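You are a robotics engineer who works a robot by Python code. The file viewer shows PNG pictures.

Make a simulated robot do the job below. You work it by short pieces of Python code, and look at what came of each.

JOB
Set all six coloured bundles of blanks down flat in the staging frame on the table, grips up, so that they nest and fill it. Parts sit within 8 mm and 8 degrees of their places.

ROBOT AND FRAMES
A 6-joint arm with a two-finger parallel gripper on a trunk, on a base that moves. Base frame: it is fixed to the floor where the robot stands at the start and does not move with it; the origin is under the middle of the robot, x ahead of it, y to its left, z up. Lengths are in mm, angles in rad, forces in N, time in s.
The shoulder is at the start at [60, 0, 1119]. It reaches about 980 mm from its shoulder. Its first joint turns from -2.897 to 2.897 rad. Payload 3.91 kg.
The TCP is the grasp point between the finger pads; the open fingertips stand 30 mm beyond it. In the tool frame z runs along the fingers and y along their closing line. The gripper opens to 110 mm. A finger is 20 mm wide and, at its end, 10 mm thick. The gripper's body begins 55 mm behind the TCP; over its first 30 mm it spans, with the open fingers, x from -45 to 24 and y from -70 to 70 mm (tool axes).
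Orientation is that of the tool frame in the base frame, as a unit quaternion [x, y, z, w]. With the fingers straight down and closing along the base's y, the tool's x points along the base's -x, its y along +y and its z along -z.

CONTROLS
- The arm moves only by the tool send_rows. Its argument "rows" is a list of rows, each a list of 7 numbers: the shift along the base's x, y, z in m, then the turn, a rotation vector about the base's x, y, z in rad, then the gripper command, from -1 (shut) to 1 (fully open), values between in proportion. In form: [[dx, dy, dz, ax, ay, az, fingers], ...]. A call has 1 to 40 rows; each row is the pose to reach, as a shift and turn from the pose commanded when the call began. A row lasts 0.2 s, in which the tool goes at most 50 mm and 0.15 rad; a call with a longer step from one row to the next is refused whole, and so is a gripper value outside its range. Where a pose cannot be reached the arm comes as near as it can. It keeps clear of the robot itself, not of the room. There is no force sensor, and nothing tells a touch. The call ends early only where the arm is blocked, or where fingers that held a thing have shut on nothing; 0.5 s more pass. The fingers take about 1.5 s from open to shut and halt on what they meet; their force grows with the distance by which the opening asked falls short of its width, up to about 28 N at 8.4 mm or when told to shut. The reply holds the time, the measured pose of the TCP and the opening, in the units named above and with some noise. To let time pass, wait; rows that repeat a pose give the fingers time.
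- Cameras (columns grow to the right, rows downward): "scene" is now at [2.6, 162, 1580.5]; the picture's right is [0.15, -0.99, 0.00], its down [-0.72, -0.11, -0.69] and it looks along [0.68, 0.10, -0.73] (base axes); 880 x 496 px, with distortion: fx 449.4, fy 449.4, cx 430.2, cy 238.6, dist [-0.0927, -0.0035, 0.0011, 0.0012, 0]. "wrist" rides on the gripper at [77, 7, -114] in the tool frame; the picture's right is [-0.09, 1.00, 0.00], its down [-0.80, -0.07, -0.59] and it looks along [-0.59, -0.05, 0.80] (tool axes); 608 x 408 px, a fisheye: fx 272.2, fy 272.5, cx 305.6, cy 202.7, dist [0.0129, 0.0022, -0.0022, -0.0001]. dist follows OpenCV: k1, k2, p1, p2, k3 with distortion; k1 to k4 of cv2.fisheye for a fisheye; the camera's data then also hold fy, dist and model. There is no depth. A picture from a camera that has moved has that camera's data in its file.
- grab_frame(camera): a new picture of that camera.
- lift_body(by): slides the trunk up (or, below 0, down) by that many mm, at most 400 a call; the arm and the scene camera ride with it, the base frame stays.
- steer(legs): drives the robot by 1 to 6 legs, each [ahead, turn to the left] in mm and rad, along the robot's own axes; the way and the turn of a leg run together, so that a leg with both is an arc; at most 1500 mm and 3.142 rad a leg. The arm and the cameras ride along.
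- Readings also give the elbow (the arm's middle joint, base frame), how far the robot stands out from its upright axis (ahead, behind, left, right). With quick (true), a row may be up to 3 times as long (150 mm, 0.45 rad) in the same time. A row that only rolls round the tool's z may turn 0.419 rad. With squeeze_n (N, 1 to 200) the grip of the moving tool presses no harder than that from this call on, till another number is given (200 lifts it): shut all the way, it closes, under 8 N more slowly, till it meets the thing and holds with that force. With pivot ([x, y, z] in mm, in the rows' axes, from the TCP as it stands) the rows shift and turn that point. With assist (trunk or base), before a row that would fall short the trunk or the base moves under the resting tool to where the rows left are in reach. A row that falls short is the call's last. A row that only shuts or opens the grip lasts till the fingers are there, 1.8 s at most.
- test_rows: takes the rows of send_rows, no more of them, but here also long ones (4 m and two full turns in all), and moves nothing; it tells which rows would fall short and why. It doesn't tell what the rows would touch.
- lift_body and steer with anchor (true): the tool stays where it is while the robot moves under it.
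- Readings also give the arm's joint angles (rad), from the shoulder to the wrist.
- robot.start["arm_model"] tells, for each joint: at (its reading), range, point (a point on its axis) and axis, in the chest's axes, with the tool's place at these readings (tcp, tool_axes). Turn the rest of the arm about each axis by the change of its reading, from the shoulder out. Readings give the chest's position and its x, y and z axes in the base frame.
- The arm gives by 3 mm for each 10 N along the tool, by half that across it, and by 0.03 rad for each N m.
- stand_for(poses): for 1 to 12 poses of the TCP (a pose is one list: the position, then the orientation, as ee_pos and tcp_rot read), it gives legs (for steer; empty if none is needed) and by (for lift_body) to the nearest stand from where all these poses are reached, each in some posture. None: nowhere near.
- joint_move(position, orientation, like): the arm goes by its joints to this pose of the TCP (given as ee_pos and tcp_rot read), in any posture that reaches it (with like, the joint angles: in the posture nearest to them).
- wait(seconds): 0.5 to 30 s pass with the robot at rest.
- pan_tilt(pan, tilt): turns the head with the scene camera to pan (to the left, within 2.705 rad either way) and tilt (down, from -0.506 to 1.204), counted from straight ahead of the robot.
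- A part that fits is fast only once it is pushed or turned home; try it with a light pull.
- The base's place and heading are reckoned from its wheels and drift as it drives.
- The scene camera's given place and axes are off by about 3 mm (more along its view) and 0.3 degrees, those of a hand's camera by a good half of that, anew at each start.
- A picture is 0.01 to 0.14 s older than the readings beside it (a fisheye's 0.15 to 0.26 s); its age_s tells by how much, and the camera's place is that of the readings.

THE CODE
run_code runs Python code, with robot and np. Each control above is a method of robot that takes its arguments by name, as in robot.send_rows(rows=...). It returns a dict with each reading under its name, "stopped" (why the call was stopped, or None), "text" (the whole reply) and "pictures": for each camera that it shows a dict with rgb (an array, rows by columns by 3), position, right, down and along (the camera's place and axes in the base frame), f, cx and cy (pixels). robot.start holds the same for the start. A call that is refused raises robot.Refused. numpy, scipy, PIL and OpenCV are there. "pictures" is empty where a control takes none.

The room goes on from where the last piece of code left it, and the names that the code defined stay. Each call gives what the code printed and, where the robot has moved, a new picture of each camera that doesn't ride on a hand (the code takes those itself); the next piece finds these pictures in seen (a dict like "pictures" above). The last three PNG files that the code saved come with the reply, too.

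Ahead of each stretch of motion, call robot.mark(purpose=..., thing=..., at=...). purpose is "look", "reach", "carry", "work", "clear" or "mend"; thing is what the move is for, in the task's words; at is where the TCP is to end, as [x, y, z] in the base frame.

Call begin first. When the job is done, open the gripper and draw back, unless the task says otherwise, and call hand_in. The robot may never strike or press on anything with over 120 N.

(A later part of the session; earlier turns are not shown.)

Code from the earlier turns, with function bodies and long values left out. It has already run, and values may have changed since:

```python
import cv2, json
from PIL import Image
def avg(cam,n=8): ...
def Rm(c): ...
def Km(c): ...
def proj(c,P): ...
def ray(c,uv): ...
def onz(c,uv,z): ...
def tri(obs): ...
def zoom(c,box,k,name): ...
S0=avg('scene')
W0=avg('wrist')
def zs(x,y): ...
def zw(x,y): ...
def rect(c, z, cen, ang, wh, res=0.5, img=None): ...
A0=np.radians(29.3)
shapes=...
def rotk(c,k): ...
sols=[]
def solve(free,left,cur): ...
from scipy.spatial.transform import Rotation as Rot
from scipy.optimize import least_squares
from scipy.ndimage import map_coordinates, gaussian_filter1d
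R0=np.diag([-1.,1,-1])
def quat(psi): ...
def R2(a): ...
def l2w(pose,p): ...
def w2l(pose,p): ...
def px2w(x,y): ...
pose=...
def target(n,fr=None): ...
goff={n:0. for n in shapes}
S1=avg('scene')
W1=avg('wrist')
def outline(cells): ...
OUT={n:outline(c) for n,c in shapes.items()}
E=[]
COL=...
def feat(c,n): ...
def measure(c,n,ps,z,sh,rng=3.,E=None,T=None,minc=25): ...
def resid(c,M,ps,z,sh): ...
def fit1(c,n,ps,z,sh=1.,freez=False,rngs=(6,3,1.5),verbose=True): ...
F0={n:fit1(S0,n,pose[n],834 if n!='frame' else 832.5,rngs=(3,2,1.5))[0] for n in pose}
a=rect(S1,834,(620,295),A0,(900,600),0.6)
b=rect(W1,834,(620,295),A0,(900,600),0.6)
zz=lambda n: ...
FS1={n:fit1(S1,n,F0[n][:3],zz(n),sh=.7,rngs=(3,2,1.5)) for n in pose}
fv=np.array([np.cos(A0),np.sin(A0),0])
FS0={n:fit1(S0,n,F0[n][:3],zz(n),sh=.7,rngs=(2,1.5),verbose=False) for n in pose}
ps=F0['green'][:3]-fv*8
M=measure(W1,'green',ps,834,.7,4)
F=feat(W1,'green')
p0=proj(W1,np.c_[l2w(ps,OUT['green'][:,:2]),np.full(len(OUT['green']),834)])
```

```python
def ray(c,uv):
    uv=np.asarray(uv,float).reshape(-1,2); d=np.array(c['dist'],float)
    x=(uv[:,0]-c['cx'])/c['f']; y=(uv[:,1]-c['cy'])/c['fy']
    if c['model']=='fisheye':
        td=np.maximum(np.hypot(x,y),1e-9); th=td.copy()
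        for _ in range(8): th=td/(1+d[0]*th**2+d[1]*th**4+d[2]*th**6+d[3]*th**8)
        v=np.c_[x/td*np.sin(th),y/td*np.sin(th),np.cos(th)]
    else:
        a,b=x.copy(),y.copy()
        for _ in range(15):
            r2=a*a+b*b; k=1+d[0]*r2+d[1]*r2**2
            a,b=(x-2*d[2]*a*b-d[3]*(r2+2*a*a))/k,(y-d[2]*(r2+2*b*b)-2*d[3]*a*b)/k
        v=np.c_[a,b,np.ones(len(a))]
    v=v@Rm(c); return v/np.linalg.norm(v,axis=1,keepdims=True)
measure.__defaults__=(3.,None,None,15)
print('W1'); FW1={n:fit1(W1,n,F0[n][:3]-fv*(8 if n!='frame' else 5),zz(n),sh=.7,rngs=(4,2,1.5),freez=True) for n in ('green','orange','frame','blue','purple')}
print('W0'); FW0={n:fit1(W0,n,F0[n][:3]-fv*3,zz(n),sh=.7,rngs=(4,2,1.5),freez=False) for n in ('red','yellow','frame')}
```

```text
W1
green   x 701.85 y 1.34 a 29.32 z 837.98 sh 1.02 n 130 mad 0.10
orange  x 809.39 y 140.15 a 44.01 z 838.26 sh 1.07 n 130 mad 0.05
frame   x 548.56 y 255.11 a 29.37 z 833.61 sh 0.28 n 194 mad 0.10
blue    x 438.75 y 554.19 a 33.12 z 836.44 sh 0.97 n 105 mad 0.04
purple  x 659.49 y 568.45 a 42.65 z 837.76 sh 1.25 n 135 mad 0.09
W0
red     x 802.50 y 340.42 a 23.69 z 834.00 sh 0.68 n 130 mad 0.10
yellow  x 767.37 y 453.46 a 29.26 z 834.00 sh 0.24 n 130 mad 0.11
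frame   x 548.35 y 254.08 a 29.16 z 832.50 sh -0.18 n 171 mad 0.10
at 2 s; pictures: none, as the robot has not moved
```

```python
def corr(c,d):
    R=Rm(c); q=dict(c); q['position']=c['position']+d[:3]@R
    R=Rot.from_rotvec(d[3:6]).as_matrix()@R
    q['right'],q['down'],q['along']=R; return q
def odo(c,d):
    Rz=Rot.from_euler('z',d[2]).as_matrix(); q=dict(c)
    q['position']=Rz@c['position']+[d[0],d[1],0]
    for k in('right','down','along'): q[k]=Rz@c[k]
    return q
views=[dict(c=S0,cam='s',old=True,obs={n:v[1] for n,v in FS0.items()}),dict(c=W0,cam='w',old=True,obs={n:v[1] for n,v in FW0.items()}),
       dict(c=S1,cam='s',old=False,obs={n:v[1] for n,v in FS1.items()}),dict(c=W1,cam='w',old=False,obs={n:v[1] for n,v in FW1.items()})]
B={'w':np.zeros(6),'s':np.zeros(6),'odo':np.zeros(3),'z':np.array([837.,833.,838.]),'sh':np.array([1.,1,1,1]),'k':np.array([1.])}
for n in pose: B[n]=F0[n][:3].copy()
def bundle(wt=.5,verbose=True,ksig=0.01):
    for i in range(len(views)): B.setdefault(f'v{i}',np.zeros(6))
    keys=list(B); idx=np.cumsum([0]+[len(B[k]) for k in keys])
    un=lambda x:{k:x[idx[i]:idx[i+1]] for i,k in enumerate(keys)}
    def f(x,rep=False):
        b=un(x); out=[b['w'][:3]/1.5,b['w'][3:]/.003,b['s'][:3]/[3,3,6],b['s'][3:]/.005,b['odo']/[3,3,.005],(b['k']-1)/ksig,(b['z']-[837,833,838])/20]
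        for i,v in enumerate(views):
            d=b[f'v{i}']; out+=[d[:3]/.25,d[3:]/.001]
            c=corr(v['c'],b[v['cam']]+d)
            if v['old']: c=odo(c,b['odo'])
            for n,M in v['obs'].items():
                fr=n=='frame'; M=M.copy(); M[:,:2]*=b['k']
                e=resid(c,M,b[n],b['z'][1 if fr else 2 if n.endswith('_p') else 0],b['sh'][2*fr+(v['cam']=='s')])
                if rep: print(i,n,len(e),np.median(abs(e)).round(2),end='; ')
                e=e/.25; out.append(wt*np.sign(e)*np.sqrt(np.log1p(e*e)))
            if rep: print(d[:3],d[3:]*1e3)
        return np.concatenate(out)
    x0=np.concatenate([B[k] for k in keys])
    r=least_squares(f,x0,x_scale='jac',max_nfev=40); B.update(un(r.x))
    sd=un(np.sqrt(np.diag(np.linalg.pinv(r.jac.T@r.jac))))
    if verbose:
        f(r.x,True)
        for k in keys:
            if k[0]!='v': print(k,B[k],sd[k], np.degrees(B[k][2]).round(2) if k.split('_')[0] in pose else '')
import time; t=time.time(); bundle(); print(time.time()-t)
```

```text
0 blue 130 0.07; 0 purple 143 0.03; 0 yellow 143 0.05; 0 red 130 0.05; 0 orange 125 0.03; 0 green 127 0.05; 0 frame 201 0.07; [ 0.021 -0.05  -0.016] [-0.092  0.134 -0.724]
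1 red 130 0.09; 1 yellow 130 0.12; 1 frame 171 0.08; [ 0.016 -0.007 -0.036] [-0.288 -0.188  0.52 ]
2 blue 130 0.08; 2 purple 143 0.09; 2 yellow 143 0.08; 2 red 130 0.07; 2 orange 110 0.04; 2 green 115 0.06; 2 frame 201 0.1; [-0.009  0.063  0.023] [ 0.139 -0.147  0.599]
3 green 130 0.07; 3 orange 130 0.05; 3 frame 194 0.11; 3 blue 105 0.06; 3 purple 135 0.07; [-0.001  0.016  0.026] [ 0.813  0.155 -0.545]
w [ 0.536  0.321 -0.369  0.005 -0.    -0.   ] [1.407 1.345 1.455 0.001 0.002 0.002] 
s [ 1.803  1.816  3.925  0.001 -0.    -0.003] [2.09  1.569 2.949 0.001 0.002 0.002] 
odo [0.437 0.196 0.001] [1.179 1.474 0.001] 
z [837.922 832.776 838.   ] [ 2.371  2.376 20.   ] 
sh [1.049 1.034 0.266 0.287] [0.057 0.047 0.114 0.118] 
k [1.005] [0.005] 
blue [440.276 555.668   0.583] [1.875 2.712 0.003] 33.42
purple [662.141 573.232   0.744] [2.088 2.895 0.003] 42.61
yellow [766.212 451.627   0.511] [2.24  2.443 0.003] 29.27
red [801.33  340.192   0.425] [2.274 2.068 0.003] 24.36
orange [812.54  142.208   0.767] [2.238 1.645 0.003] 43.97
green [703.692   2.611   0.512] [1.83  1.573 0.003] 29.35
frame [550.033 257.77    0.513] [1.515 1.612 0.003] 29.38
6.335643291473389
at 2 s; pictures: none, as the robot has not moved
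```

```python
from scipy.interpolate import BSpline
Rtc=Rm(W0)@R0   # rows: camera axes in the tool frame
ptc=np.array([76.9,6.6,-114.])
def toolpose(c):
    R=Rm(c).T@Rtc; return c['position']-R@ptc,R
def yaw(R): return np.arctan2(-R[0,1],R[1,1])
log=[]
cur={'p':toolpose(W1)[0],'a':yaw(toolpose(W1)[1]),'g':1.}
print(W1['position'],cur)
def G(gap): return gap/55-1
def plan(pts,a1,g1=None,vmax=44,acc=13,aspan=(0,1),gspan=(0,.7),rad=45,vend=3):
    # polyline from the present pose with rounded corners, eased at both ends
    P=[cur['p']]+[np.array(p,float) for p in pts]; D=[P[0]]
    for i in range(1,len(P)-1):
        a,b=P[i-1]-P[i],P[i+1]-P[i]; la,lb=np.linalg.norm(a),np.linalg.norm(b)
        ra=min(rad,la*.5); rb=min(rad,lb*.5)
        for t in np.linspace(0,1,15): D.append(P[i]+(1-t)**2*a/la*ra+t*t*b/lb*rb)
    D=np.array(D+[P[-1]]); L=np.r_[0,np.cumsum(np.linalg.norm(np.diff(D,axis=0),axis=1))]
    s=np.linspace(0,L[-1],600); ds=s[1]; X=np.stack([np.interp(s,L,D[:,k]) for k in range(3)],1)
    u=np.clip((s/L[-1]-aspan[0])/(aspan[1]-aspan[0]),0,1); w=np.clip(np.minimum(u,1-u)/.2,0,1); A=np.cumsum(w)/w.sum()*(a1-cur['a'])
    g1=cur['g'] if g1 is None else g1
    Gs=cur['g']+(g1-cur['g'])*np.clip((s/L[-1]-gspan[0])/(gspan[1]-gspan[0]),0,1)
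    v=np.minimum(vmax,.14/np.maximum(abs(np.gradient(A,ds)),1e-9)); v[0]=4; v[-1]=vend
    for i in range(1,600): v[i]=min(v[i],np.sqrt(v[i-1]**2+2*acc*ds))
    for i in range(598,-1,-1): v[i]=min(v[i],np.sqrt(v[i+1]**2+2*acc*.7*ds))
    T=np.r_[0,np.cumsum(2*ds/(v[1:]+v[:-1]))]; n=int(np.ceil(T[-1])); tt=np.linspace(0,T[-1],n+1)[1:]
    I=lambda y:np.interp(tt,T,y)
    return np.c_[np.stack([I(X[:,k]-P[0][k]) for k in range(3)],1)/1e3,np.zeros((n,2)),I(A),I(Gs)]
def send(rows,**kw):
    rows=np.array(rows,float)
    r=robot.send_rows(rows=rows.tolist(),**kw)
    cur['p']=cur['p']+rows[-1,:3]*1e3; cur['a']+=rows[-1,5]; cur['g']=rows[-1,6]
    time.sleep(.3)
    c=avg('wrist',6); p,R=toolpose(c)
    log.append(dict(r={k:v for k,v in r.items() if k!='pictures'},c=c,cur=dict(cur)))
    print(len(rows),'rows; stopped',r['stopped'],'t',r['time_s'],'ee',r['ee_pos'],'gap',r['finger_gap'],'q',r['joint angles'],'chest',r['chest position'])
    print('  cmd',cur['p'].round(2),np.degrees(cur['a']).round(2),'| from cam',p.round(2),np.degrees(yaw(R)).round(2),'z axis',(R[:2,2]*1e3).round(1),'| read yaw',np.degrees(yaw(Rot.from_quat(r['tcp_rot']).as_matrix())).round(2))
    return c
g=B['green']
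robot.mark(purpose='reach',thing='green bundle of blanks',at=[float(g[0]),float(g[1]),874])
rows=plan([[g[0],g[1],975],[g[0],g[1],918]],g[2],G(42))
C=send(rows); zoom(C,(0,0,608,408),2,'w.png')
```

```text
[ 569.6   46.7 1179.6] {'p': array([ 639.236,   79.764, 1065.535]), 'a': np.float64(0.5312956902591743), 'g': 1.0}
8 rows; stopped None t 4.4 ee [701.8, 1.4, 917.8] gap 41.9 q [0.635, 0.651, 0.0, 1.922, -0.003, 0.572, -0.611] chest [150.7, 24.9, 1118.7]
  cmd [703.69   2.61 918.  ] 29.35 | from cam [702.92   2.74 918.58] 29.27 z axis [-5.2 -1.8] | read yaw 29.29
at 4 s; pictures: scene, w.png
```

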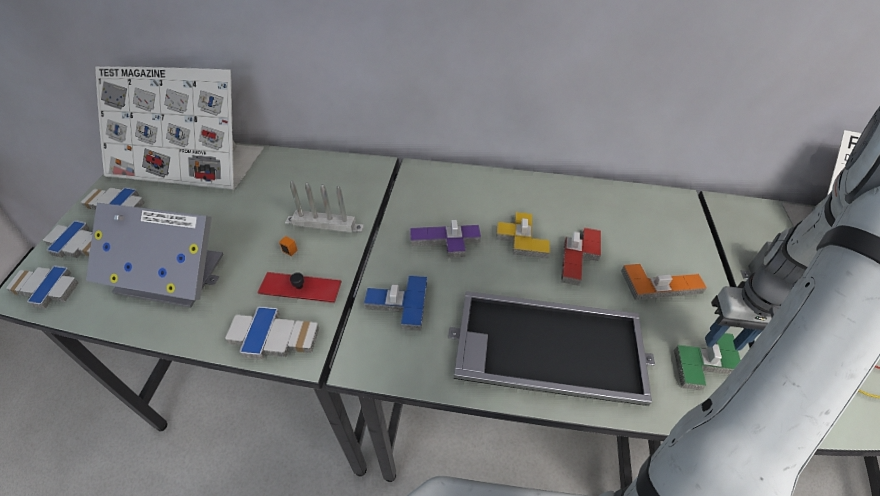

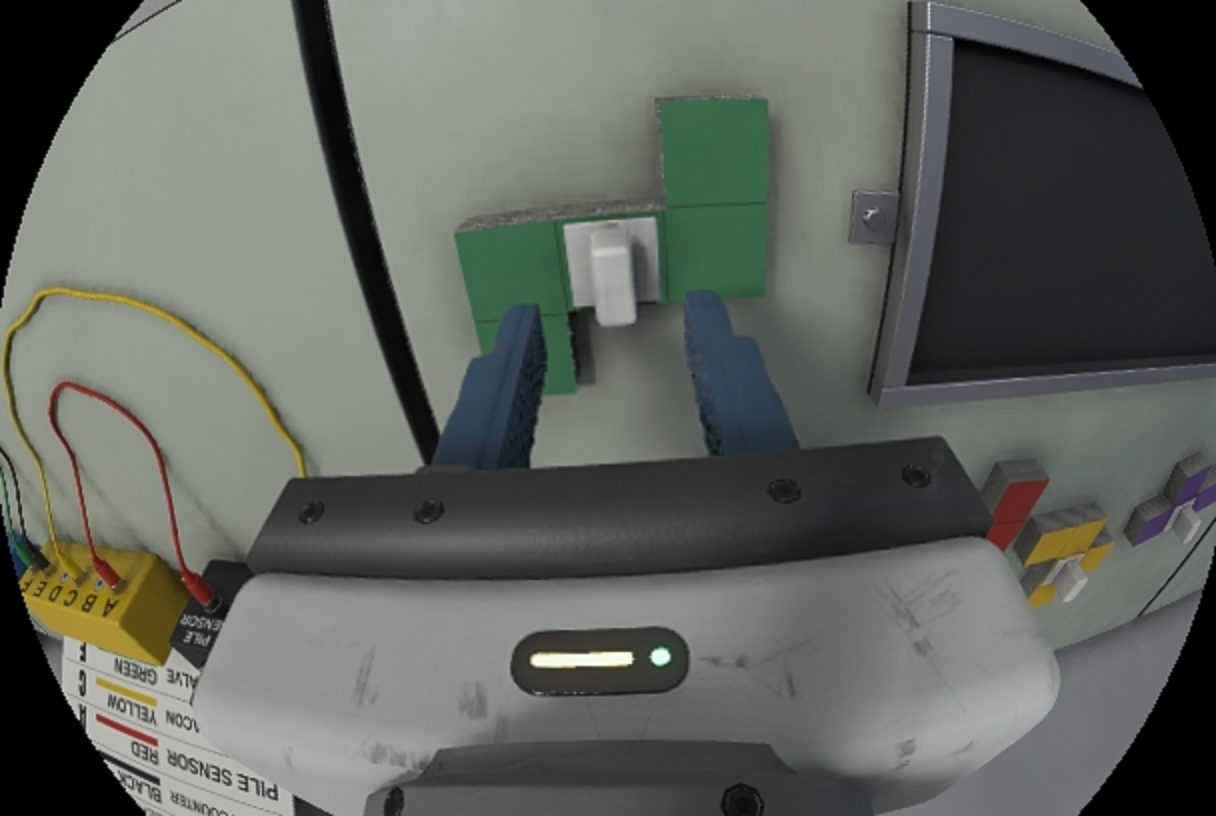

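```python
def addview(c,cam,names,rngs=(4,2,1.5)):
    cc=corr(c,B[cam]); obs={}
    for n in names:
        fr=n=='frame'; b=n.split('_')[0]
        x,M=fit1(cc,b,B[n],B['z'][1 if fr else 2 if n.endswith('_p') else 0],sh=.4 if fr else 1.,rngs=rngs)
        if M is not None: obs[n]=M
    views.append(dict(c=c,cam=cam,old=False,obs=obs))
import inspect
Cb=avg('wrist',3); print(Cb['position'],C['position'],Cb['along'],C['along'])
W2=C
addview(W2,'w',['green','frame','yellow','purple'])
bundle()
zoom(W2,(220,80,400,240),7,'w.png')
```

```text
[ 633.2  -28.9 1033. ] [ 633.2  -28.9 1033. ] [ 0.539  0.242 -0.807] [ 0.539  0.242 -0.807]
green   x 702.39 y 3.47 a 29.24 z 837.92 sh 0.86 n 108 mad 0.20
frame   x 548.80 y 259.32 a 29.41 z 832.78 sh 1.05 n 120 mad 0.10
yellow  x 764.56 y 454.33 a 29.47 z 837.92 sh 0.53 n 122 mad 0.10
purple  x 661.09 y 576.76 a 42.13 z 837.92 sh 0.59 n 49 mad 0.09
0 blue 130 0.05; 0 purple 143 0.04; 0 yellow 143 0.04; 0 red 130 0.05; 0 orange 125 0.03; 0 green 127 0.04; 0 frame 201 0.1; [ 0.04  -0.053 -0.033] [-0.168 -0.206 -0.644]
1 red 130 0.09; 1 yellow 130 0.13; 1 frame 171 0.11; [ 0.045  0.007 -0.041] [-0.366 -0.244  0.449]
2 blue 130 0.07; 2 purple 143 0.08; 2 yellow 143 0.07; 2 red 130 0.06; 2 orange 110 0.04; 2 green 115 0.05; 2 frame 201 0.1; [-0.019  0.063  0.044] [0.266 0.179 0.52 ]
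3 green 130 0.06; 3 orange 130 0.05; 3 frame 194 0.12; 3 blue 105 0.06; 3 purple 135 0.08; [ 0.244 -0.128  0.073] [ 0.085 -0.476 -0.828]
4 green 108 0.08; 4 frame 120 0.09; 4 yellow 122 0.12; 4 purple 49 0.08; [-0.262  0.126 -0.047] [0.751 0.734 0.405]
w [ 0.948  0.179 -0.55   0.004  0.     0.   ] [1.35  1.335 1.438 0.001 0.001 0.002] 
s [ 2.995  1.389  6.57   0.002 -0.001 -0.003] [1.64  1.551 1.998 0.001 0.002 0.002] 
odo [1.05  1.402 0.002] [0.937 1.089 0.001] 
z [839.43 834.57 838.  ] [ 1.567  1.563 20.   ] 
sh [1.027 1.02  0.321 0.307] [0.041 0.045 0.095 0.112] 
k [0.999] [0.002] 
blue [439.958 553.34    0.583] [1.799 1.798 0.003] 33.4
purple [660.467 570.662   0.744] [1.878 1.866 0.003] 42.6
yellow [763.847 449.749   0.511] [1.795 1.742 0.003] 29.3
red [798.928 338.965   0.425] [1.713 1.641 0.003] 24.35
orange [810.187 142.072   0.768] [1.577 1.522 0.003] 43.98
green [702.039   3.129   0.512] [1.44  1.421 0.002] 29.35
frame [549.12  256.953   0.513] [1.47  1.436 0.002] 29.42
at 4 s; pictures: w.png
```

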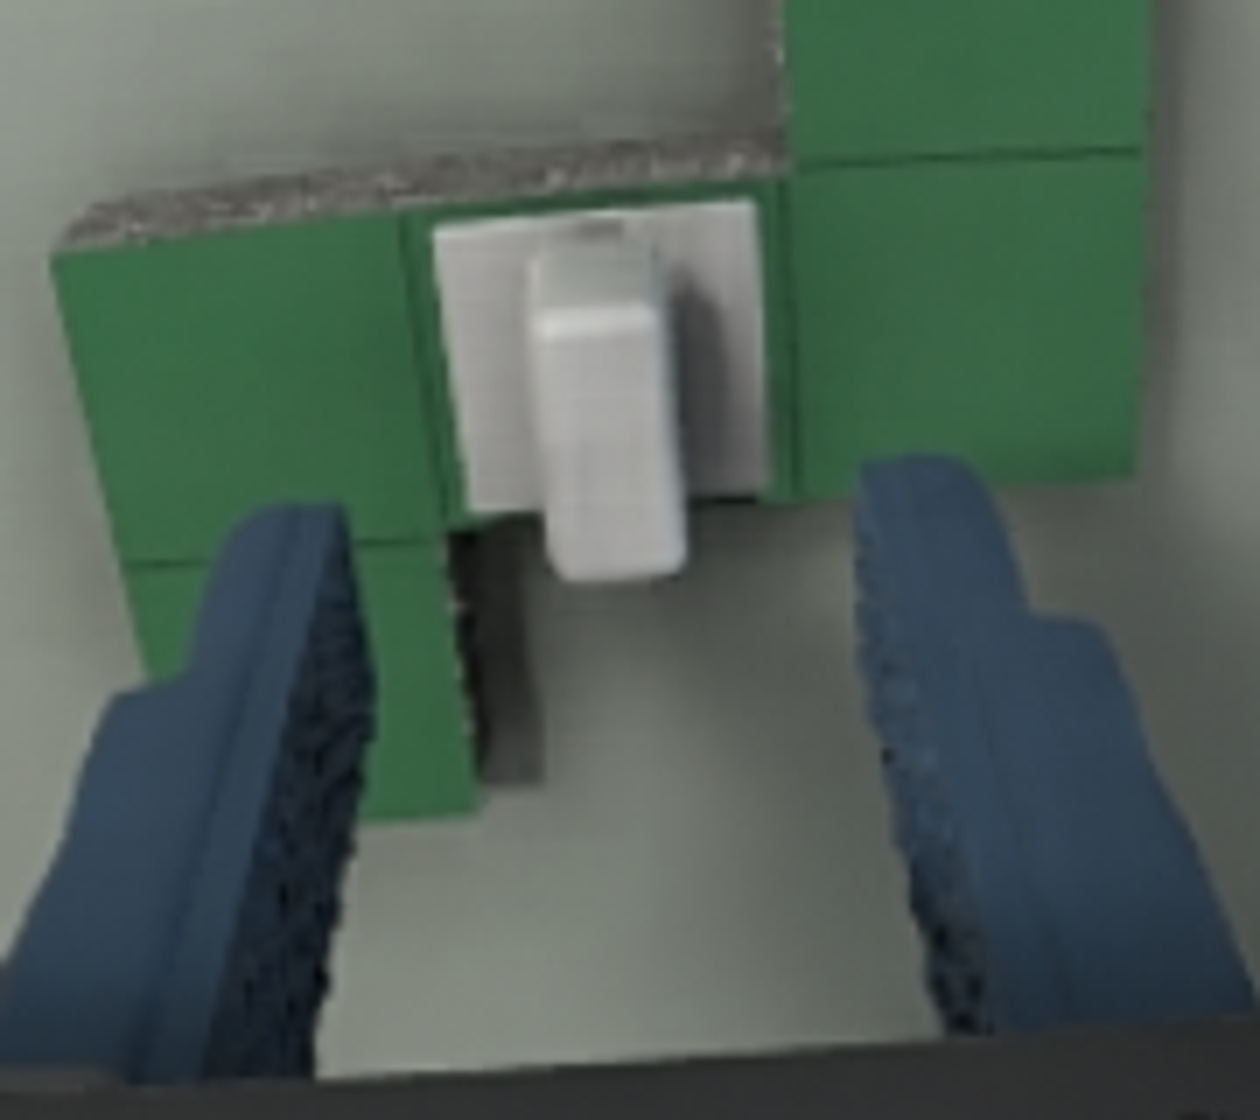

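```python
cc=corr(W2,B['w']+B['v4']); p,R=toolpose(W2)
z7=lambda x,y:(220+x/7-.5,80+y/7-.5)
for z in (860,864,868): print(z,w2l(B['green'],onz(cc,[z7(533,312),z7(662,303),z7(552,583),z7(688,577)],z)[:,:2]).round(1).tolist())
for z in (840,842,844): print(z,w2l(B['green'],onz(cc,[z7(435,230),z7(755,202),z7(470,513),z7(772,495)],z)[:,:2]).round(1).tolist())
for z in (817,820,823): print(z,w2l(B['green'],onz(cc,[z7(88,204),z7(400,163),z7(760,133)],z)[:,:2]).round(1).tolist())
def toolcam(d=None):
    q=dict(W0); q['position']=ptc.copy(); q['right'],q['down'],q['along']=Rtc
    return corr(q,B['w'] if d is None else d)
print(onz(toolcam(),[z7(341,503),z7(860,460)],30), onz(toolcam(),[z7(378,690),z7(857,660)],30))
print(onz(toolcam(),[(430/2-.5,316/2-.5),(797/2-.5,286/2-.5)],30))
```

```text
860 [[6.0, -13.5], [-6.4, -13.3], [7.2, 16.2], [-6.8, 16.7]]
864 [[5.7, -14.9], [-6.4, -14.7], [6.9, 14.0], [-6.8, 14.6]]
868 [[5.4, -16.3], [-6.4, -16.1], [6.6, 11.9], [-6.8, 12.5]]
840 [[16.7, -16.6], [-16.9, -16.6], [17.1, 17.0], [-16.9, 17.7]]
842 [[16.4, -17.2], [-16.8, -17.2], [16.8, 16.0], [-16.8, 16.8]]
844 [[16.2, -17.8], [-16.7, -17.8], [16.6, 15.0], [-16.7, 15.8]]
817 [[60.2, -18.2], [22.4, -18.2], [-19.2, -18.0]]
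820 [[59.2, -19.0], [22.0, -19.0], [-19.0, -18.8]]
823 [[58.3, -19.8], [21.6, -19.8], [-18.9, -19.6]]
[[  8.995 -20.73   30.   ]
 [  9.117  22.941  30.   ]] [[ -9.695 -20.394  30.   ]
 [-10.34   22.294  30.   ]]
[[  8.864 -54.798  30.   ]
 [  9.092  56.724  30.   ]]
at 4 s; pictures: none, as the robot has not moved
```

```python
tipuv=np.array([z7(341,503),z7(860,460),z7(378,690),z7(857,660)])
def bundle(wt=.5,verbose=True,ksig=0.0005,last=1):
    for i in range(len(views)): B.setdefault(f'v{i}',np.zeros(6))
    keys=list(B); idx=np.cumsum([0]+[len(B[k]) for k in keys]); N=idx[-1]
    sl={k:np.arange(idx[i],idx[i+1]) for i,k in enumerate(keys)}
    un=lambda x:{k:x[sl[k]] for k in keys}
    def prior(x):
        b=un(x); tp=onz(toolcam(b['w']),tipuv,30).mean(0)
        return np.concatenate([tp[:2]/[.6,.25],b['w'][:3]/1.5,b['w'][3:]/.003,b['s'][:3]/[3,3,6],b['s'][3:]/.005,b['odo']/[3,3,.005],(b['k']-1)/ksig,(b['z']-[839,834,840])/20])
    def fv_(x,i,rep=False):
        b=un(x); v=views[i]; d=b[f'v{i}']; out=[d[:3]/.35,d[3:]/.0012]
        c=corr(v['c'],b[v['cam']]+d)
        if v['old']: c=odo(c,b['odo'])
        for n,M in v['obs'].items():
            fr=n=='frame'; M=M.copy(); M[:,:2]*=b['k']
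            e=resid(c,M,b[n],b['z'][1 if fr else 2 if n.endswith('_p') else 0],b['sh'][2*fr+(v['cam']=='s')])
            if rep: print(i,n,len(e),np.median(abs(e)).round(2),end='; ')
            out.append(e/.25)
        if rep: print(d[:3],d[3:]*1e3)
        return np.concatenate(out)
    x=np.concatenate([B[k] for k in keys])
    for it in range(8):
        H=np.zeros((N,N)); gr=np.zeros(N)
        for i in range(-1,len(views)):
            f=prior if i<0 else (lambda y:fv_(y,i))
            ks=['w','s','odo','k','z'] if i<0 else [views[i]['cam'],f'v{i}','odo','k','z','sh']+list(views[i]['obs'])
            ii=np.concatenate([sl[k] for k in ks]); e=f(x); J=np.zeros((len(e),len(ii)))
            for j,k in enumerate(ii):
                y=x.copy(); y[k]+=1e-6; J[:,j]=(f(y)-e)/1e-6
            w=np.ones(len(e))
            if i>=0: w[6:]=wt**2/(1+(e[6:]/(4 if it<2 else 1))**2)
            H[np.ix_(ii,ii)]+=J.T@(J*w[:,None]); gr[ii]+=J.T@(w*e)
        x=x-np.linalg.solve(H+1e-9*np.eye(N),gr)
    B.update(un(x)); sd=un(np.sqrt(np.diag(np.linalg.inv(H+1e-9*np.eye(N)))))
    if verbose:
        for i in range(len(views)-last,len(views)): fv_(x,i,True)
        for k in keys:
            if k[0]!='v' and k not in('s','odo','k'): print(k,B[k],sd[k], np.degrees(B[k][2]).round(2) if k.split('_')[0] in pose else '')
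bundle()
g=B['green']
rows=plan([[g[0],g[1],874.5]],g[2],G(26),gspan=(0,1))
rows=np.r_[rows,[np.r_[rows[-1,:6],-1]]]
print(rows)
assert np.hypot(*(g[:2]-[702.3,2.3]))<2.5
C=send(rows); zoom(C,(0,0,608,408),2,'w.png')
```

```text
4 green 108 0.08; 4 frame 120 0.09; 4 yellow 122 0.13; 4 purple 49 0.08; [-0.326  0.124 -0.005] [0.786 0.717 0.42 ]
w [-0.028 -0.099 -0.613  0.004  0.001 -0.   ] [0.314 0.544 1.419 0.001 0.001 0.002] 
z [839.101 834.253 840.   ] [ 1.33   1.335 20.   ] 
sh [1.025 1.023 0.313 0.3  ] [0.039 0.043 0.089 0.107] 
blue [440.347 552.765   0.582] [1.378 0.846 0.003] 33.37
purple [661.014 569.994   0.743] [1.428 0.748 0.003] 42.57
yellow [764.401 448.951   0.511] [1.232 0.694 0.003] 29.27
red [799.449 338.077   0.424] [1.076 0.669 0.003] 24.32
orange [810.622 141.047   0.767] [0.859 0.629 0.003] 43.95
green [702.321   2.06    0.512] [0.793 0.516 0.002] 29.32
frame [549.419 256.136   0.513] [0.92  0.597 0.002] 29.39
[[-0.    -0.    -0.008  0.     0.    -0.    -0.292]
 [-0.001 -0.    -0.025  0.     0.    -0.    -0.402]
 [-0.001 -0.    -0.038  0.     0.    -0.    -0.487]
 [-0.001 -0.001 -0.043  0.     0.    -0.    -0.527]
 [-0.001 -0.001 -0.043  0.     0.    -0.    -1.   ]]
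5 rows; stopped None t 6.2 ee [701.9, 1.7, 874.4] gap 13.5 q [0.635, 0.74, 0.0, 1.916, -0.005, 0.489, -0.611] chest [150.7, 24.9, 1118.7]
  cmd [702.32   2.06 874.5 ] 29.32 | from cam [701.69   2.1  874.49] 29.19 z axis [-4.9 -2.2] | read yaw 29.29
at 6 s; pictures: scene, w.png
```

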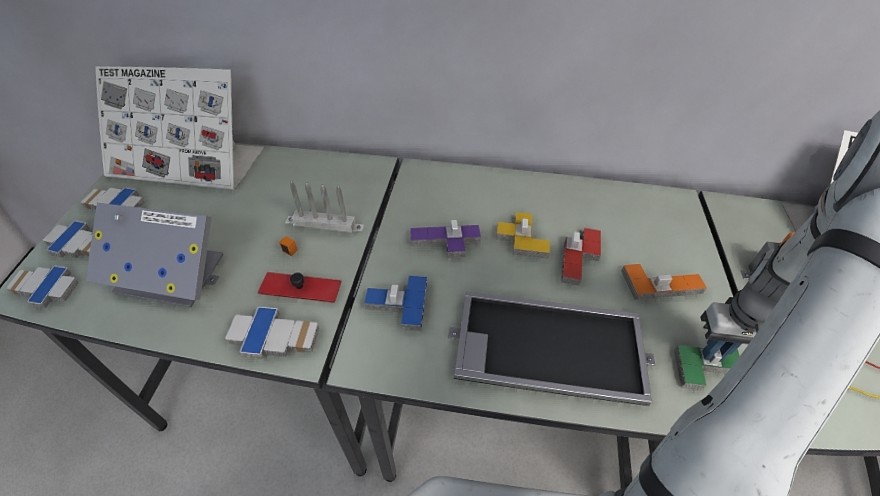

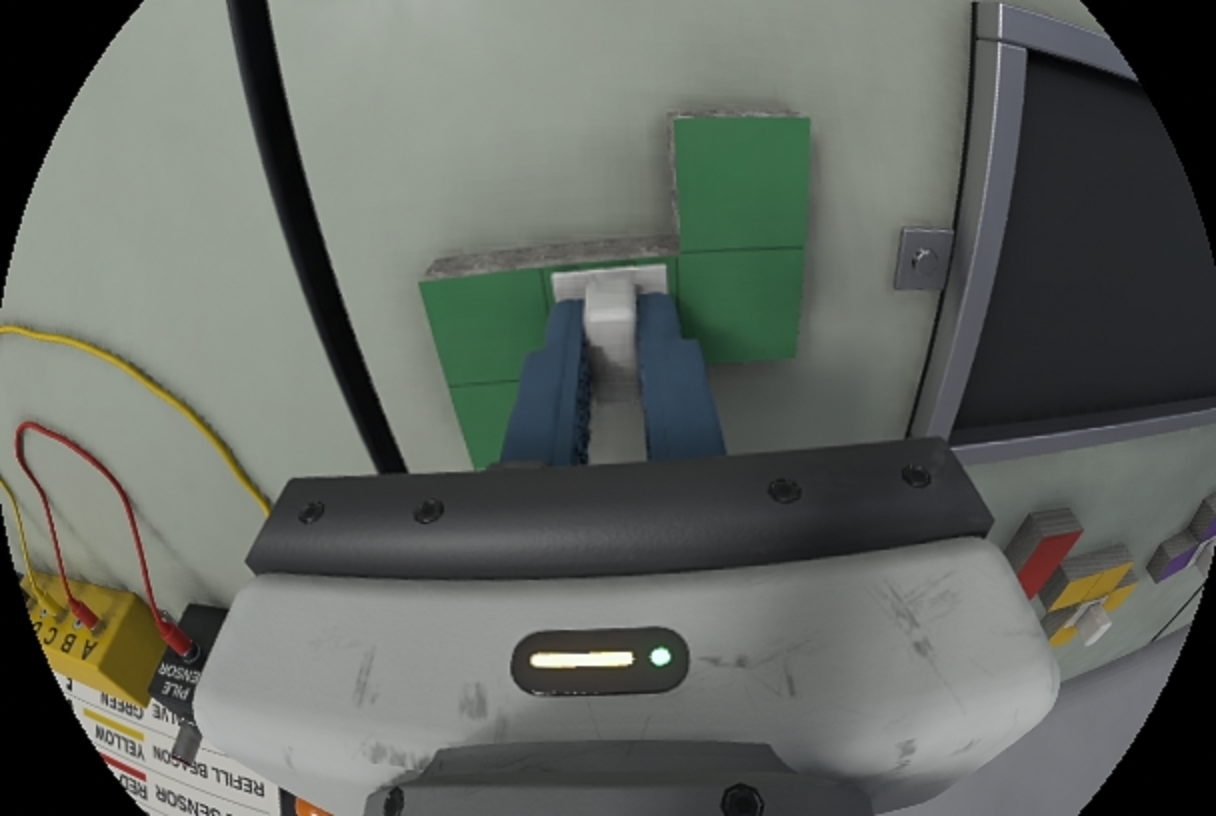

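```python
body=[(945,430),(1000,520),(1065,680),(1065,816),(190,816),(190,690),(243,560),(284,472)]
def mk(polys):
    m=np.zeros((408,608),np.uint8)
    for p_ in polys: cv2.fillPoly(m,[(np.array(p_)/2).round().astype(np.int32)],1)
    return cv2.dilate(m,np.ones((7,7),np.uint8))
MASK={'shut':mk([body,[(550,295),(672,288),(682,335),(700,338),(732,465),(497,470),(525,350),(543,345)]]),
      'open':mk([body,[(500,308),(540,302),(550,360),(532,470),(428,472),(468,357),(490,350)],[(682,290),(722,288),(736,333),(756,336),(803,455),(705,460),(682,350)]])}
_measure=measure; state={'mask':'shut'}
def measure(c,*a,**k):
    M=_measure(c,*a,**k)
    if c['model']=='fisheye' and len(M): M=M[MASK[state['mask']][M[:,5].round().astype(int),M[:,4].round().astype(int)]==0]
    return M
def handcam(c):
    t=toolcam(); q=dict(c)
    for k in('position','right','down','along'): q[k]=R0@t[k]
    return q
def inhand(c,n,z=-35.3,freez=True):
    state['mask']='shut'
    return fit1(handcam(c),n,np.array([0,0,-goff[n]]),z,1.02,freez=freez,rngs=(5,2,1.5))
def toolfor(t,h):
    a=t[2]-h[2]; return t[:2]-R2(a)@h[:2],a
H={}; ZG={}
H['green'],_=inhand(C,'green'); ZG['green']=cur['p'][2]; CG={'green':C}
addview(C,'w',['frame','yellow']); bundle(verbose=False)
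sol=dict(sols[1])
t=target('green',B['frame']); xy,a=toolfor(t,H['green']); print(t,xy,a)
robot.mark(purpose='carry',thing='green bundle of blanks',at=[float(xy[0]),float(xy[1]),876])
rows=plan([[*cur['p'][:2],940],[*xy,940],[*xy,899]],a,aspan=(.08,.95))
print(robot.test_rows(rows=rows.tolist())['text'])
C=send(rows); zoom(C,(0,0,608,408),2,'w.png')
inhand(C,'green');
```

```text
green   x 0.25 y 0.02 a -0.04 z -35.00 sh 1.00 n 99 mad 0.10
frame   x 548.84 y 257.83 a 29.33 z 834.25 sh 0.63 n 91 mad 0.09
yellow  x 764.45 y 451.55 a 29.34 z 839.10 sh 0.62 n 109 mad 0.10
[482.736 333.585  -1.058] [482.596 333.791] -1.0570985345517083
every row is in reach
18 rows; stopped None t 10.3 ee [481.0, 333.4, 899.8] gap 13.4 q [-0.253, 0.541, 0.0, 2.271, -0.003, 0.33, 1.841] chest [150.6, 24.9, 1118.7]
  cmd [482.6  333.79 899.  ] -60.57 | from cam [482.9  333.82 899.55] -60.42 z axis [ 0.7 -0.3] | read yaw -60.41
green   x 0.47 y 0.19 a -0.03 z -35.28 sh 0.91 n 99 mad 0.10
at 10 s; pictures: scene, w.png
```

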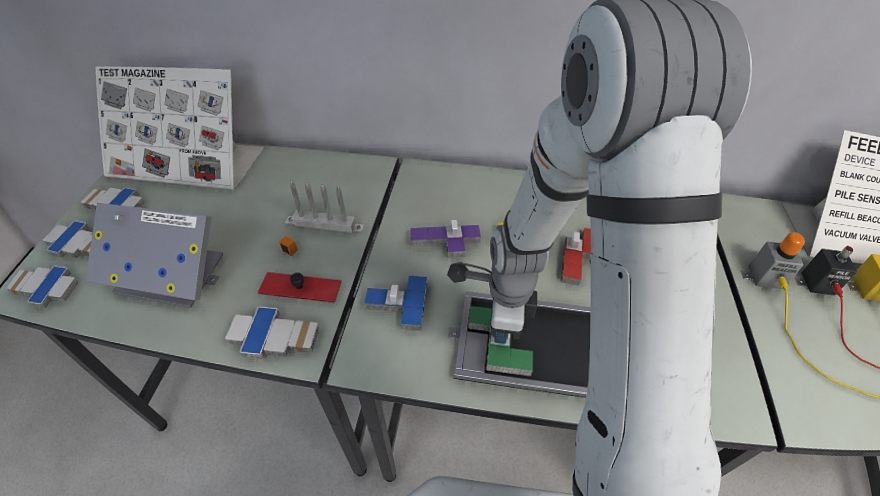

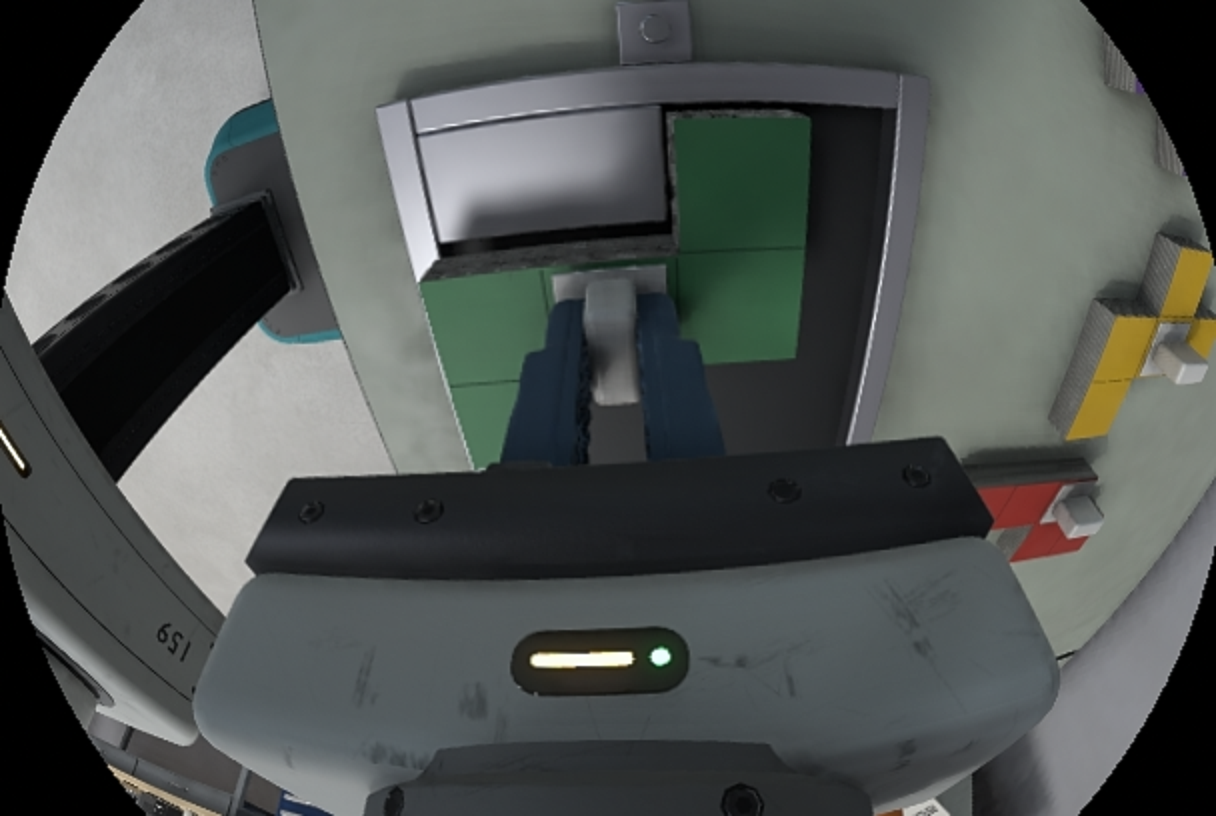

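```python
def seg(p0,p1,nrm,step=3):
    p0=np.array(p0,float);p1=np.array(p1,float);n=int(np.linalg.norm(p1-p0)/step)+1
    return np.c_[np.linspace(p0,p1,n),np.tile(nrm,(n,1))]
FE={'in_far':seg((-155,80),(155,80),(0,-1)),'in_near':seg((-115,-80),(155,-80),(0,1)),'in_left':seg((-160,5),(-160,76),(1,0)),'in_right':seg((160,-75),(160,75),(-1,0)),
'blk_u':seg((-120,-75),(-120,-5),(1,0)),'blk_v':seg((-156,0),(-124,0),(0,1))}
def edges_report(cc,ps=None,z=None):
    ps=B['frame'] if ps is None else ps; z=B['z'][1] if z is None else z
    for k,E in FE.items():
        M=measure(cc,'frame',ps,z,.4,3,E=E)
        if len(M)>4:
            q=w2l(ps,onz(cc,M[:,4:6],z)[:,:2]); ax=0 if E[0,2] else 1
            print(k,len(M),np.percentile(q[:,ax],[20,50,80]).round(2),'range',q[:,1-ax].min().round(),q[:,1-ax].max().round())
def show(cc,z,cen,wh,res,name,lines=()):
    fr=B['frame']; im=rect(cc,z,l2w(fr,cen),fr[2],wh,res); im=(255*(im/255.)**.7).astype(np.uint8).copy()
    f=lambda p:(int(round((p[0]-cen[0])/res+im.shape[1]/2)),int(round(im.shape[0]/2-(p[1]-cen[1])/res)))
    for u in range(-160,161,40):
        for v in range(-80,81,40): cv2.drawMarker(im,f((u,v)),(255,0,255),cv2.MARKER_CROSS,30,1)
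    Image.fromarray(im).save(name)
cc=corr(C,B['w']); edges_report(cc)
state['mask']='open'; print('W1'); edges_report(corr(W1,B['w']+B['v3'])); print('S1'); edges_report(corr(S1,B['s']+B['v2'])); state['mask']='shut'
show(cc,B['z'][1],(-100,0),(200,210),.2,'w.png')
```

```text
in_far 45 [81.36 81.5  81.67] range -155.0 -22.0
in_left 24 [-160.53 -160.4  -160.3 ] range 5.0 76.0
blk_u 24 [-120.69 -120.55 -120.47] range -75.0 -5.0
blk_v 11 [-0.01  0.07  0.23] range -156.0 -124.0
W1
in_far 83 [80.04 80.4  80.74] range -155.0 116.0
in_near 91 [-80.4  -80.27 -80.11] range -115.0 155.0
in_left 24 [-160.4  -160.15 -160.14] range 5.0 76.0
in_right 51 [160.28 160.4  160.52] range -75.0 75.0
blk_u 24 [-120.48 -120.3  -120.18] range -75.0 -5.0
blk_v 11 [-0.4  -0.24 -0.07] range -156.0 -124.0
S1
in_far 104 [79.91 80.16 80.64] range -155.0 155.0
in_near 91 [-80.4  -80.21 -80.21] range -115.0 155.0
in_left 24 [-160.8  -160.79 -160.71] range 5.0 76.0
in_right 51 [160.4  160.4  160.59] range -75.0 75.0
blk_u 24 [-120.95 -120.77 -120.58] range -75.0 -5.0
blk_v 11 [-0.18  0.04  0.26] range -156.0 -124.0
at 10 s; pictures: w.png
```

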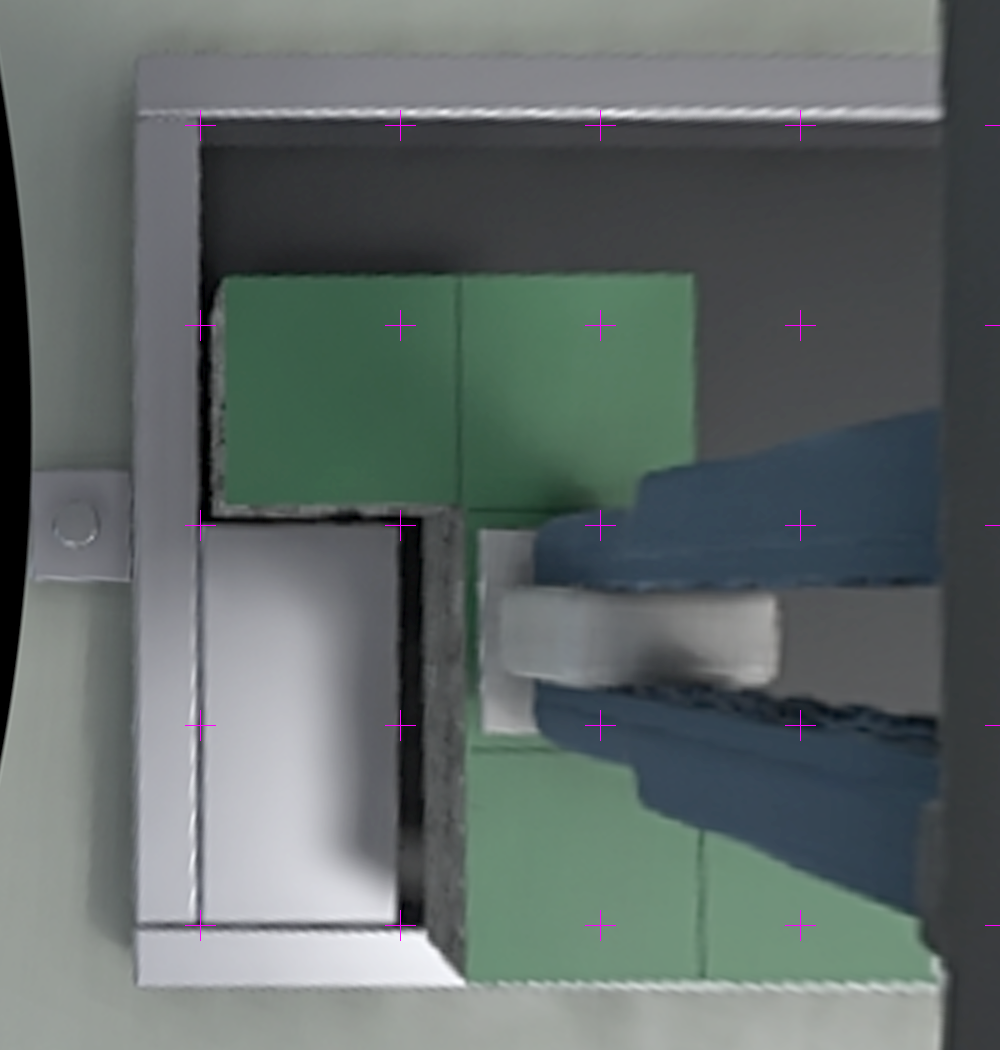

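```python
OUT['frame']=np.concatenate(list(FE.values()))
def heldworld(c,n,i=None,zh=None):
    i=len(views)-1 if i is None else i
    cc=corr(c,B['w']+B[f'v{i}']); hc=handcam(c)
    R=Rm(cc).T@Rm(hc); p=cc['position']-R@hc['position']
    h,_=inhand(c,n,H[n][3] if zh is None else zh,freez=False)
    X=p+R@[h[0],h[1],h[3]]; a=np.arctan2(R[1,0],R[0,0])+h[2]
    t=target(n,B['frame']); da=(a-t[2]+np.pi)%(2*np.pi)-np.pi
    print('held',n,'top z',X[2].round(2),'off (u,v)',(w2l(B['frame'],X[:2])-w2l(B['frame'],t[:2])).round(2),'deg',np.degrees(da).round(2),'tool',p.round(2))
    return X[:2]-t[:2],da,X[2]
addview(C,'w',['frame','yellow','red']); bundle()
d,da,zt=heldworld(C,'green')
def lower(d,da,dz,bias=(0,0)):
    d=-d+R2(B['frame'][2]-np.pi/2)@np.array(bias,float)
    fr=[.08,.2,.42,.68,.9,1]; fx=[.7,1,1,1,1,1]
    return [[d[0]*b/1e3,d[1]*b/1e3,-dz*a/1e3,0,0,-da*b,-1] for a,b in zip(fr,fx)]
assert np.linalg.norm(d)<1.5 and abs(da)<.01
C=send(lower(d,da,zt-842.1)); zoom(C,(150,0,480,250),4,'w.png')
inhand(C,'green'); addview(C,'w',['frame','yellow','red']); bundle(verbose=False); heldworld(C,'green');
```

```text
frame   x 549.80 y 256.27 a 29.24 z 834.51 sh 0.77 n 105 mad 0.10
yellow  x 765.96 y 448.43 a 29.11 z 839.28 sh 0.81 n 76 mad 0.01
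red     x 801.60 y 337.34 a 24.10 z 839.28 sh 0.94 n 60 mad 0.09
6 frame 105 0.12; 6 yellow 76 0.08; 6 red 60 0.07; [-0.092 -0.236  0.279] [-0.711 -0.939  1.692]
w [-0.081 -0.024 -0.021  0.004  0.001 -0.   ] [0.292 0.53  0.968 0.001 0.001 0.001] 
z [839.019 834.102 840.   ] [ 1.023  1.013 20.   ] 
sh [1.035 1.037 0.403 0.293] [0.036 0.041 0.076 0.1  ] 
blue [441.043 553.112   0.581] [0.593 0.546 0.002] 33.3
purple [661.588 570.002   0.742] [0.615 0.455 0.003] 42.51
yellow [764.707 448.81    0.51 ] [0.494 0.379 0.002] 29.24
red [799.701 338.038   0.424] [0.44  0.373 0.002] 24.27
orange [810.685 141.107   0.766] [0.406 0.365 0.002] 43.89
green [702.365   2.318   0.511] [0.499 0.292 0.002] 29.27
frame [549.749 256.624   0.512] [0.342 0.312 0.002] 29.31
green   x 0.46 y 0.02 a -0.03 z -35.00 sh 1.07 n 99 mad 0.16
held green top z 864.12 off (u,v) [ 0.31 -0.42] deg 0.34 tool [482.88 333.93 899.13]
6 rows; stopped None t 11.8 ee [483.7, 334.2, 877.7] gap 13.4 q [-0.253, 0.6, 0.0, 2.262, 0.003, 0.278, 1.841] chest [150.7, 25.0, 1118.8]
  cmd [482.81 334.27 876.98] -60.91 | from cam [483.82 335.2  877.84] -60.79 z axis [0.4 3.8] | read yaw -60.93
green   x 0.74 y 0.06 a -0.09 z -35.67 sh 0.87 n 99 mad 0.10
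frame   x 548.22 y 256.77 a 28.96 z 834.10 sh 0.61 n 123 mad 0.19
yellow  x 762.88 y 449.29 a 29.18 z 839.02 sh 1.13 n 67 mad 0.08
red     x 796.79 y 339.24 a 24.62 z 839.02 sh 1.09 n 63 mad 0.10
green   x 0.57 y 0.04 a -0.03 z -35.00 sh 1.07 n 99 mad 0.18
held green top z 842.84 off (u,v) [0.45 1.43] deg -0.1 tool [484.32 334.83 877.85]
at 12 s; pictures: scene, w.png
```

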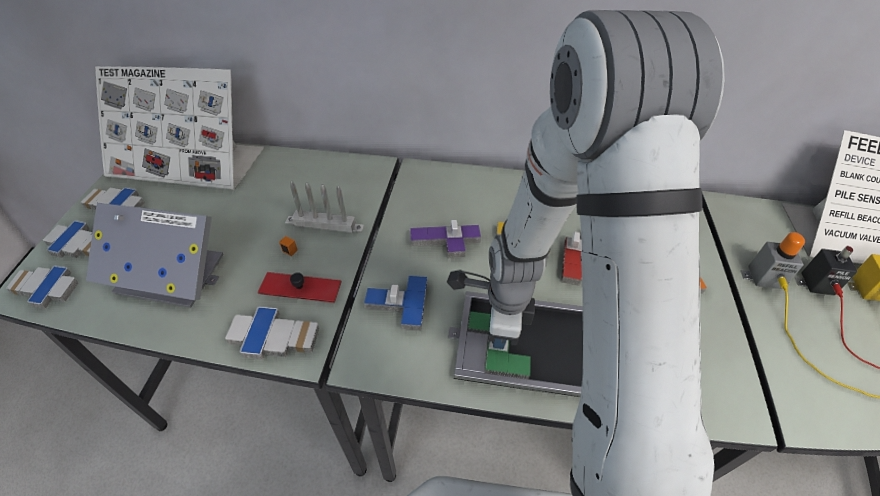

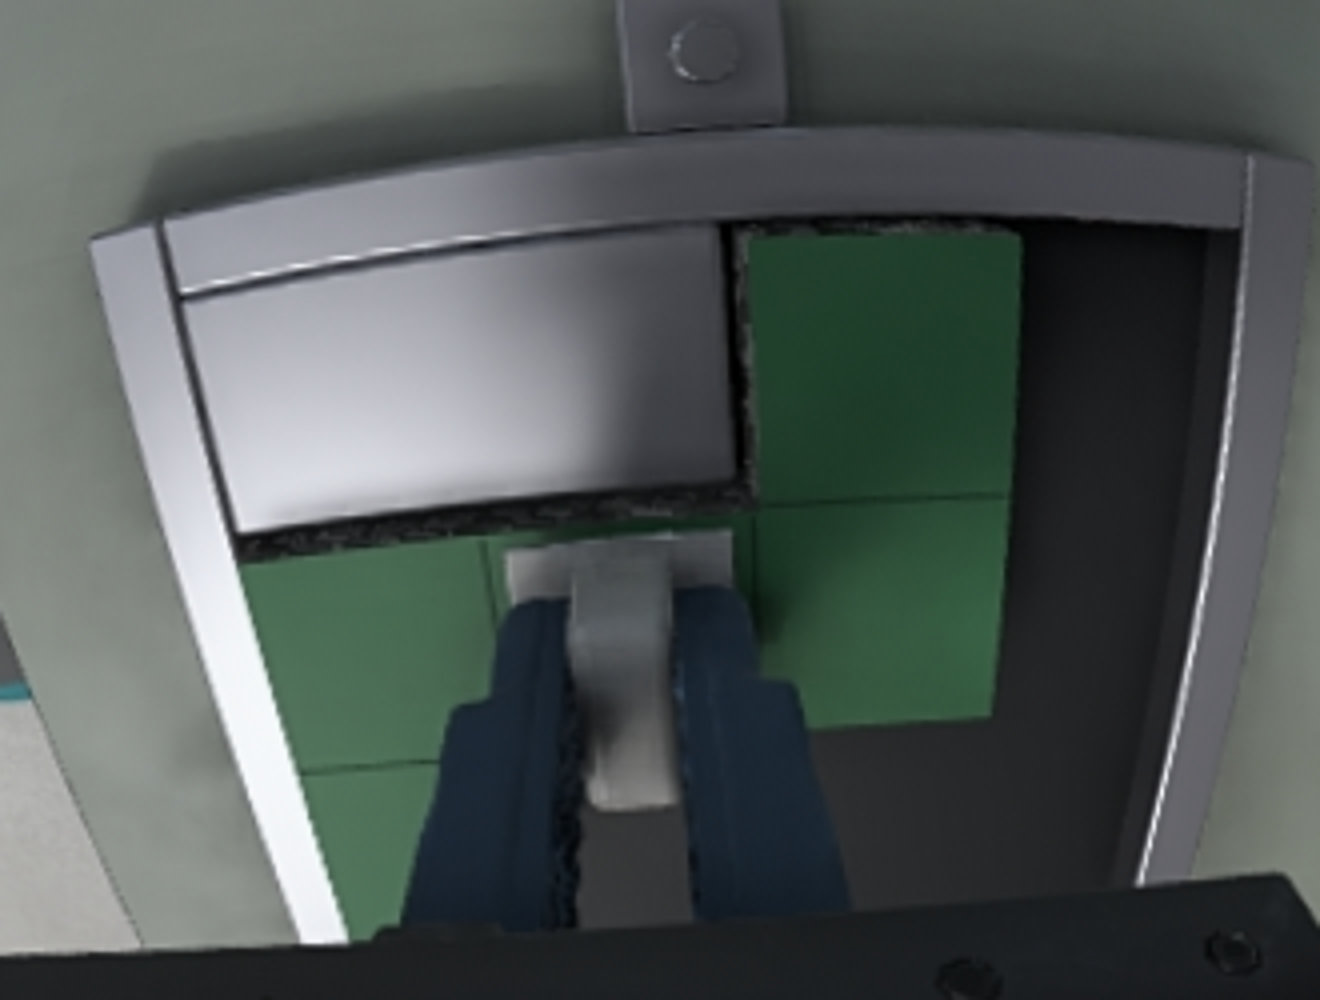

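```python
cc=corr(C,B['w']+B[f'v{len(views)-1}']); edges_report(cc); print(B[f'v{len(views)-1}'])
show(cc,B['z'][1],(-100,0),(200,210),.2,'w.png')
am=robot.start['arm_model']
def fk(q):
    R=np.eye(3); t=np.zeros(3)
    for i in range(7):
        ax=np.array(am['axis'][i]); 
        if not ax.any(): continue
        Ri=Rot.from_rotvec(ax/np.linalg.norm(ax)*(q[i]-am['at'][i])).as_matrix(); pt=np.array(am['point'][i])
        t=t+R@(pt-Ri@pt); R=R@Ri
    return R@am['tcp']+t,R@np.array(am['tool_axes']).T
for l in log:
    r=l['r']; p,R=fk(r['joint angles']); A=np.array(r['chest axes']).T
    print((A@p+r['chest position']-l['cur']['p']).round(2),((A@R)[:2,2]*1e3).round(1),'|',(np.array(r['ee_pos'])-l['cur']['p']).round(2),(toolpose(l['c'])[0]-l['cur']['p']).round(2))
```

```text
in_far 39 [80.4  80.48 80.52] range -155.0 -41.0
in_near 25 [-81.16 -80.95 -80.85] range -115.0 -43.0
in_left 24 [-160.34 -160.34 -160.15] range 5.0 76.0
blk_u 24 [-120.89 -120.8  -120.73] range -75.0 -5.0
blk_v 11 [-0.4  -0.34 -0.28] range -156.0 -124.0
[ 0.081  0.241  0.311  0.001 -0.002 -0.   ]
[-1.38 -0.69 -0.35] [-3.7 -1.2] | [-1.89 -1.21 -0.2 ] [-0.77  0.12  0.58]
[ 0.24 -0.34 -0.36] [-3.6 -1.9] | [-0.42 -0.36 -0.1 ] [-0.63  0.04 -0.01]
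[-0.91 -1.08  0.38] [ 0.4 -0.9] | [-1.6  -0.39  0.8 ] [0.31 0.03 0.55]
[0.12 0.18 0.54] [0.5 1.7] | [ 0.89 -0.07  0.72] [1.01 0.93 0.87]
at 12 s; pictures: w.png
```

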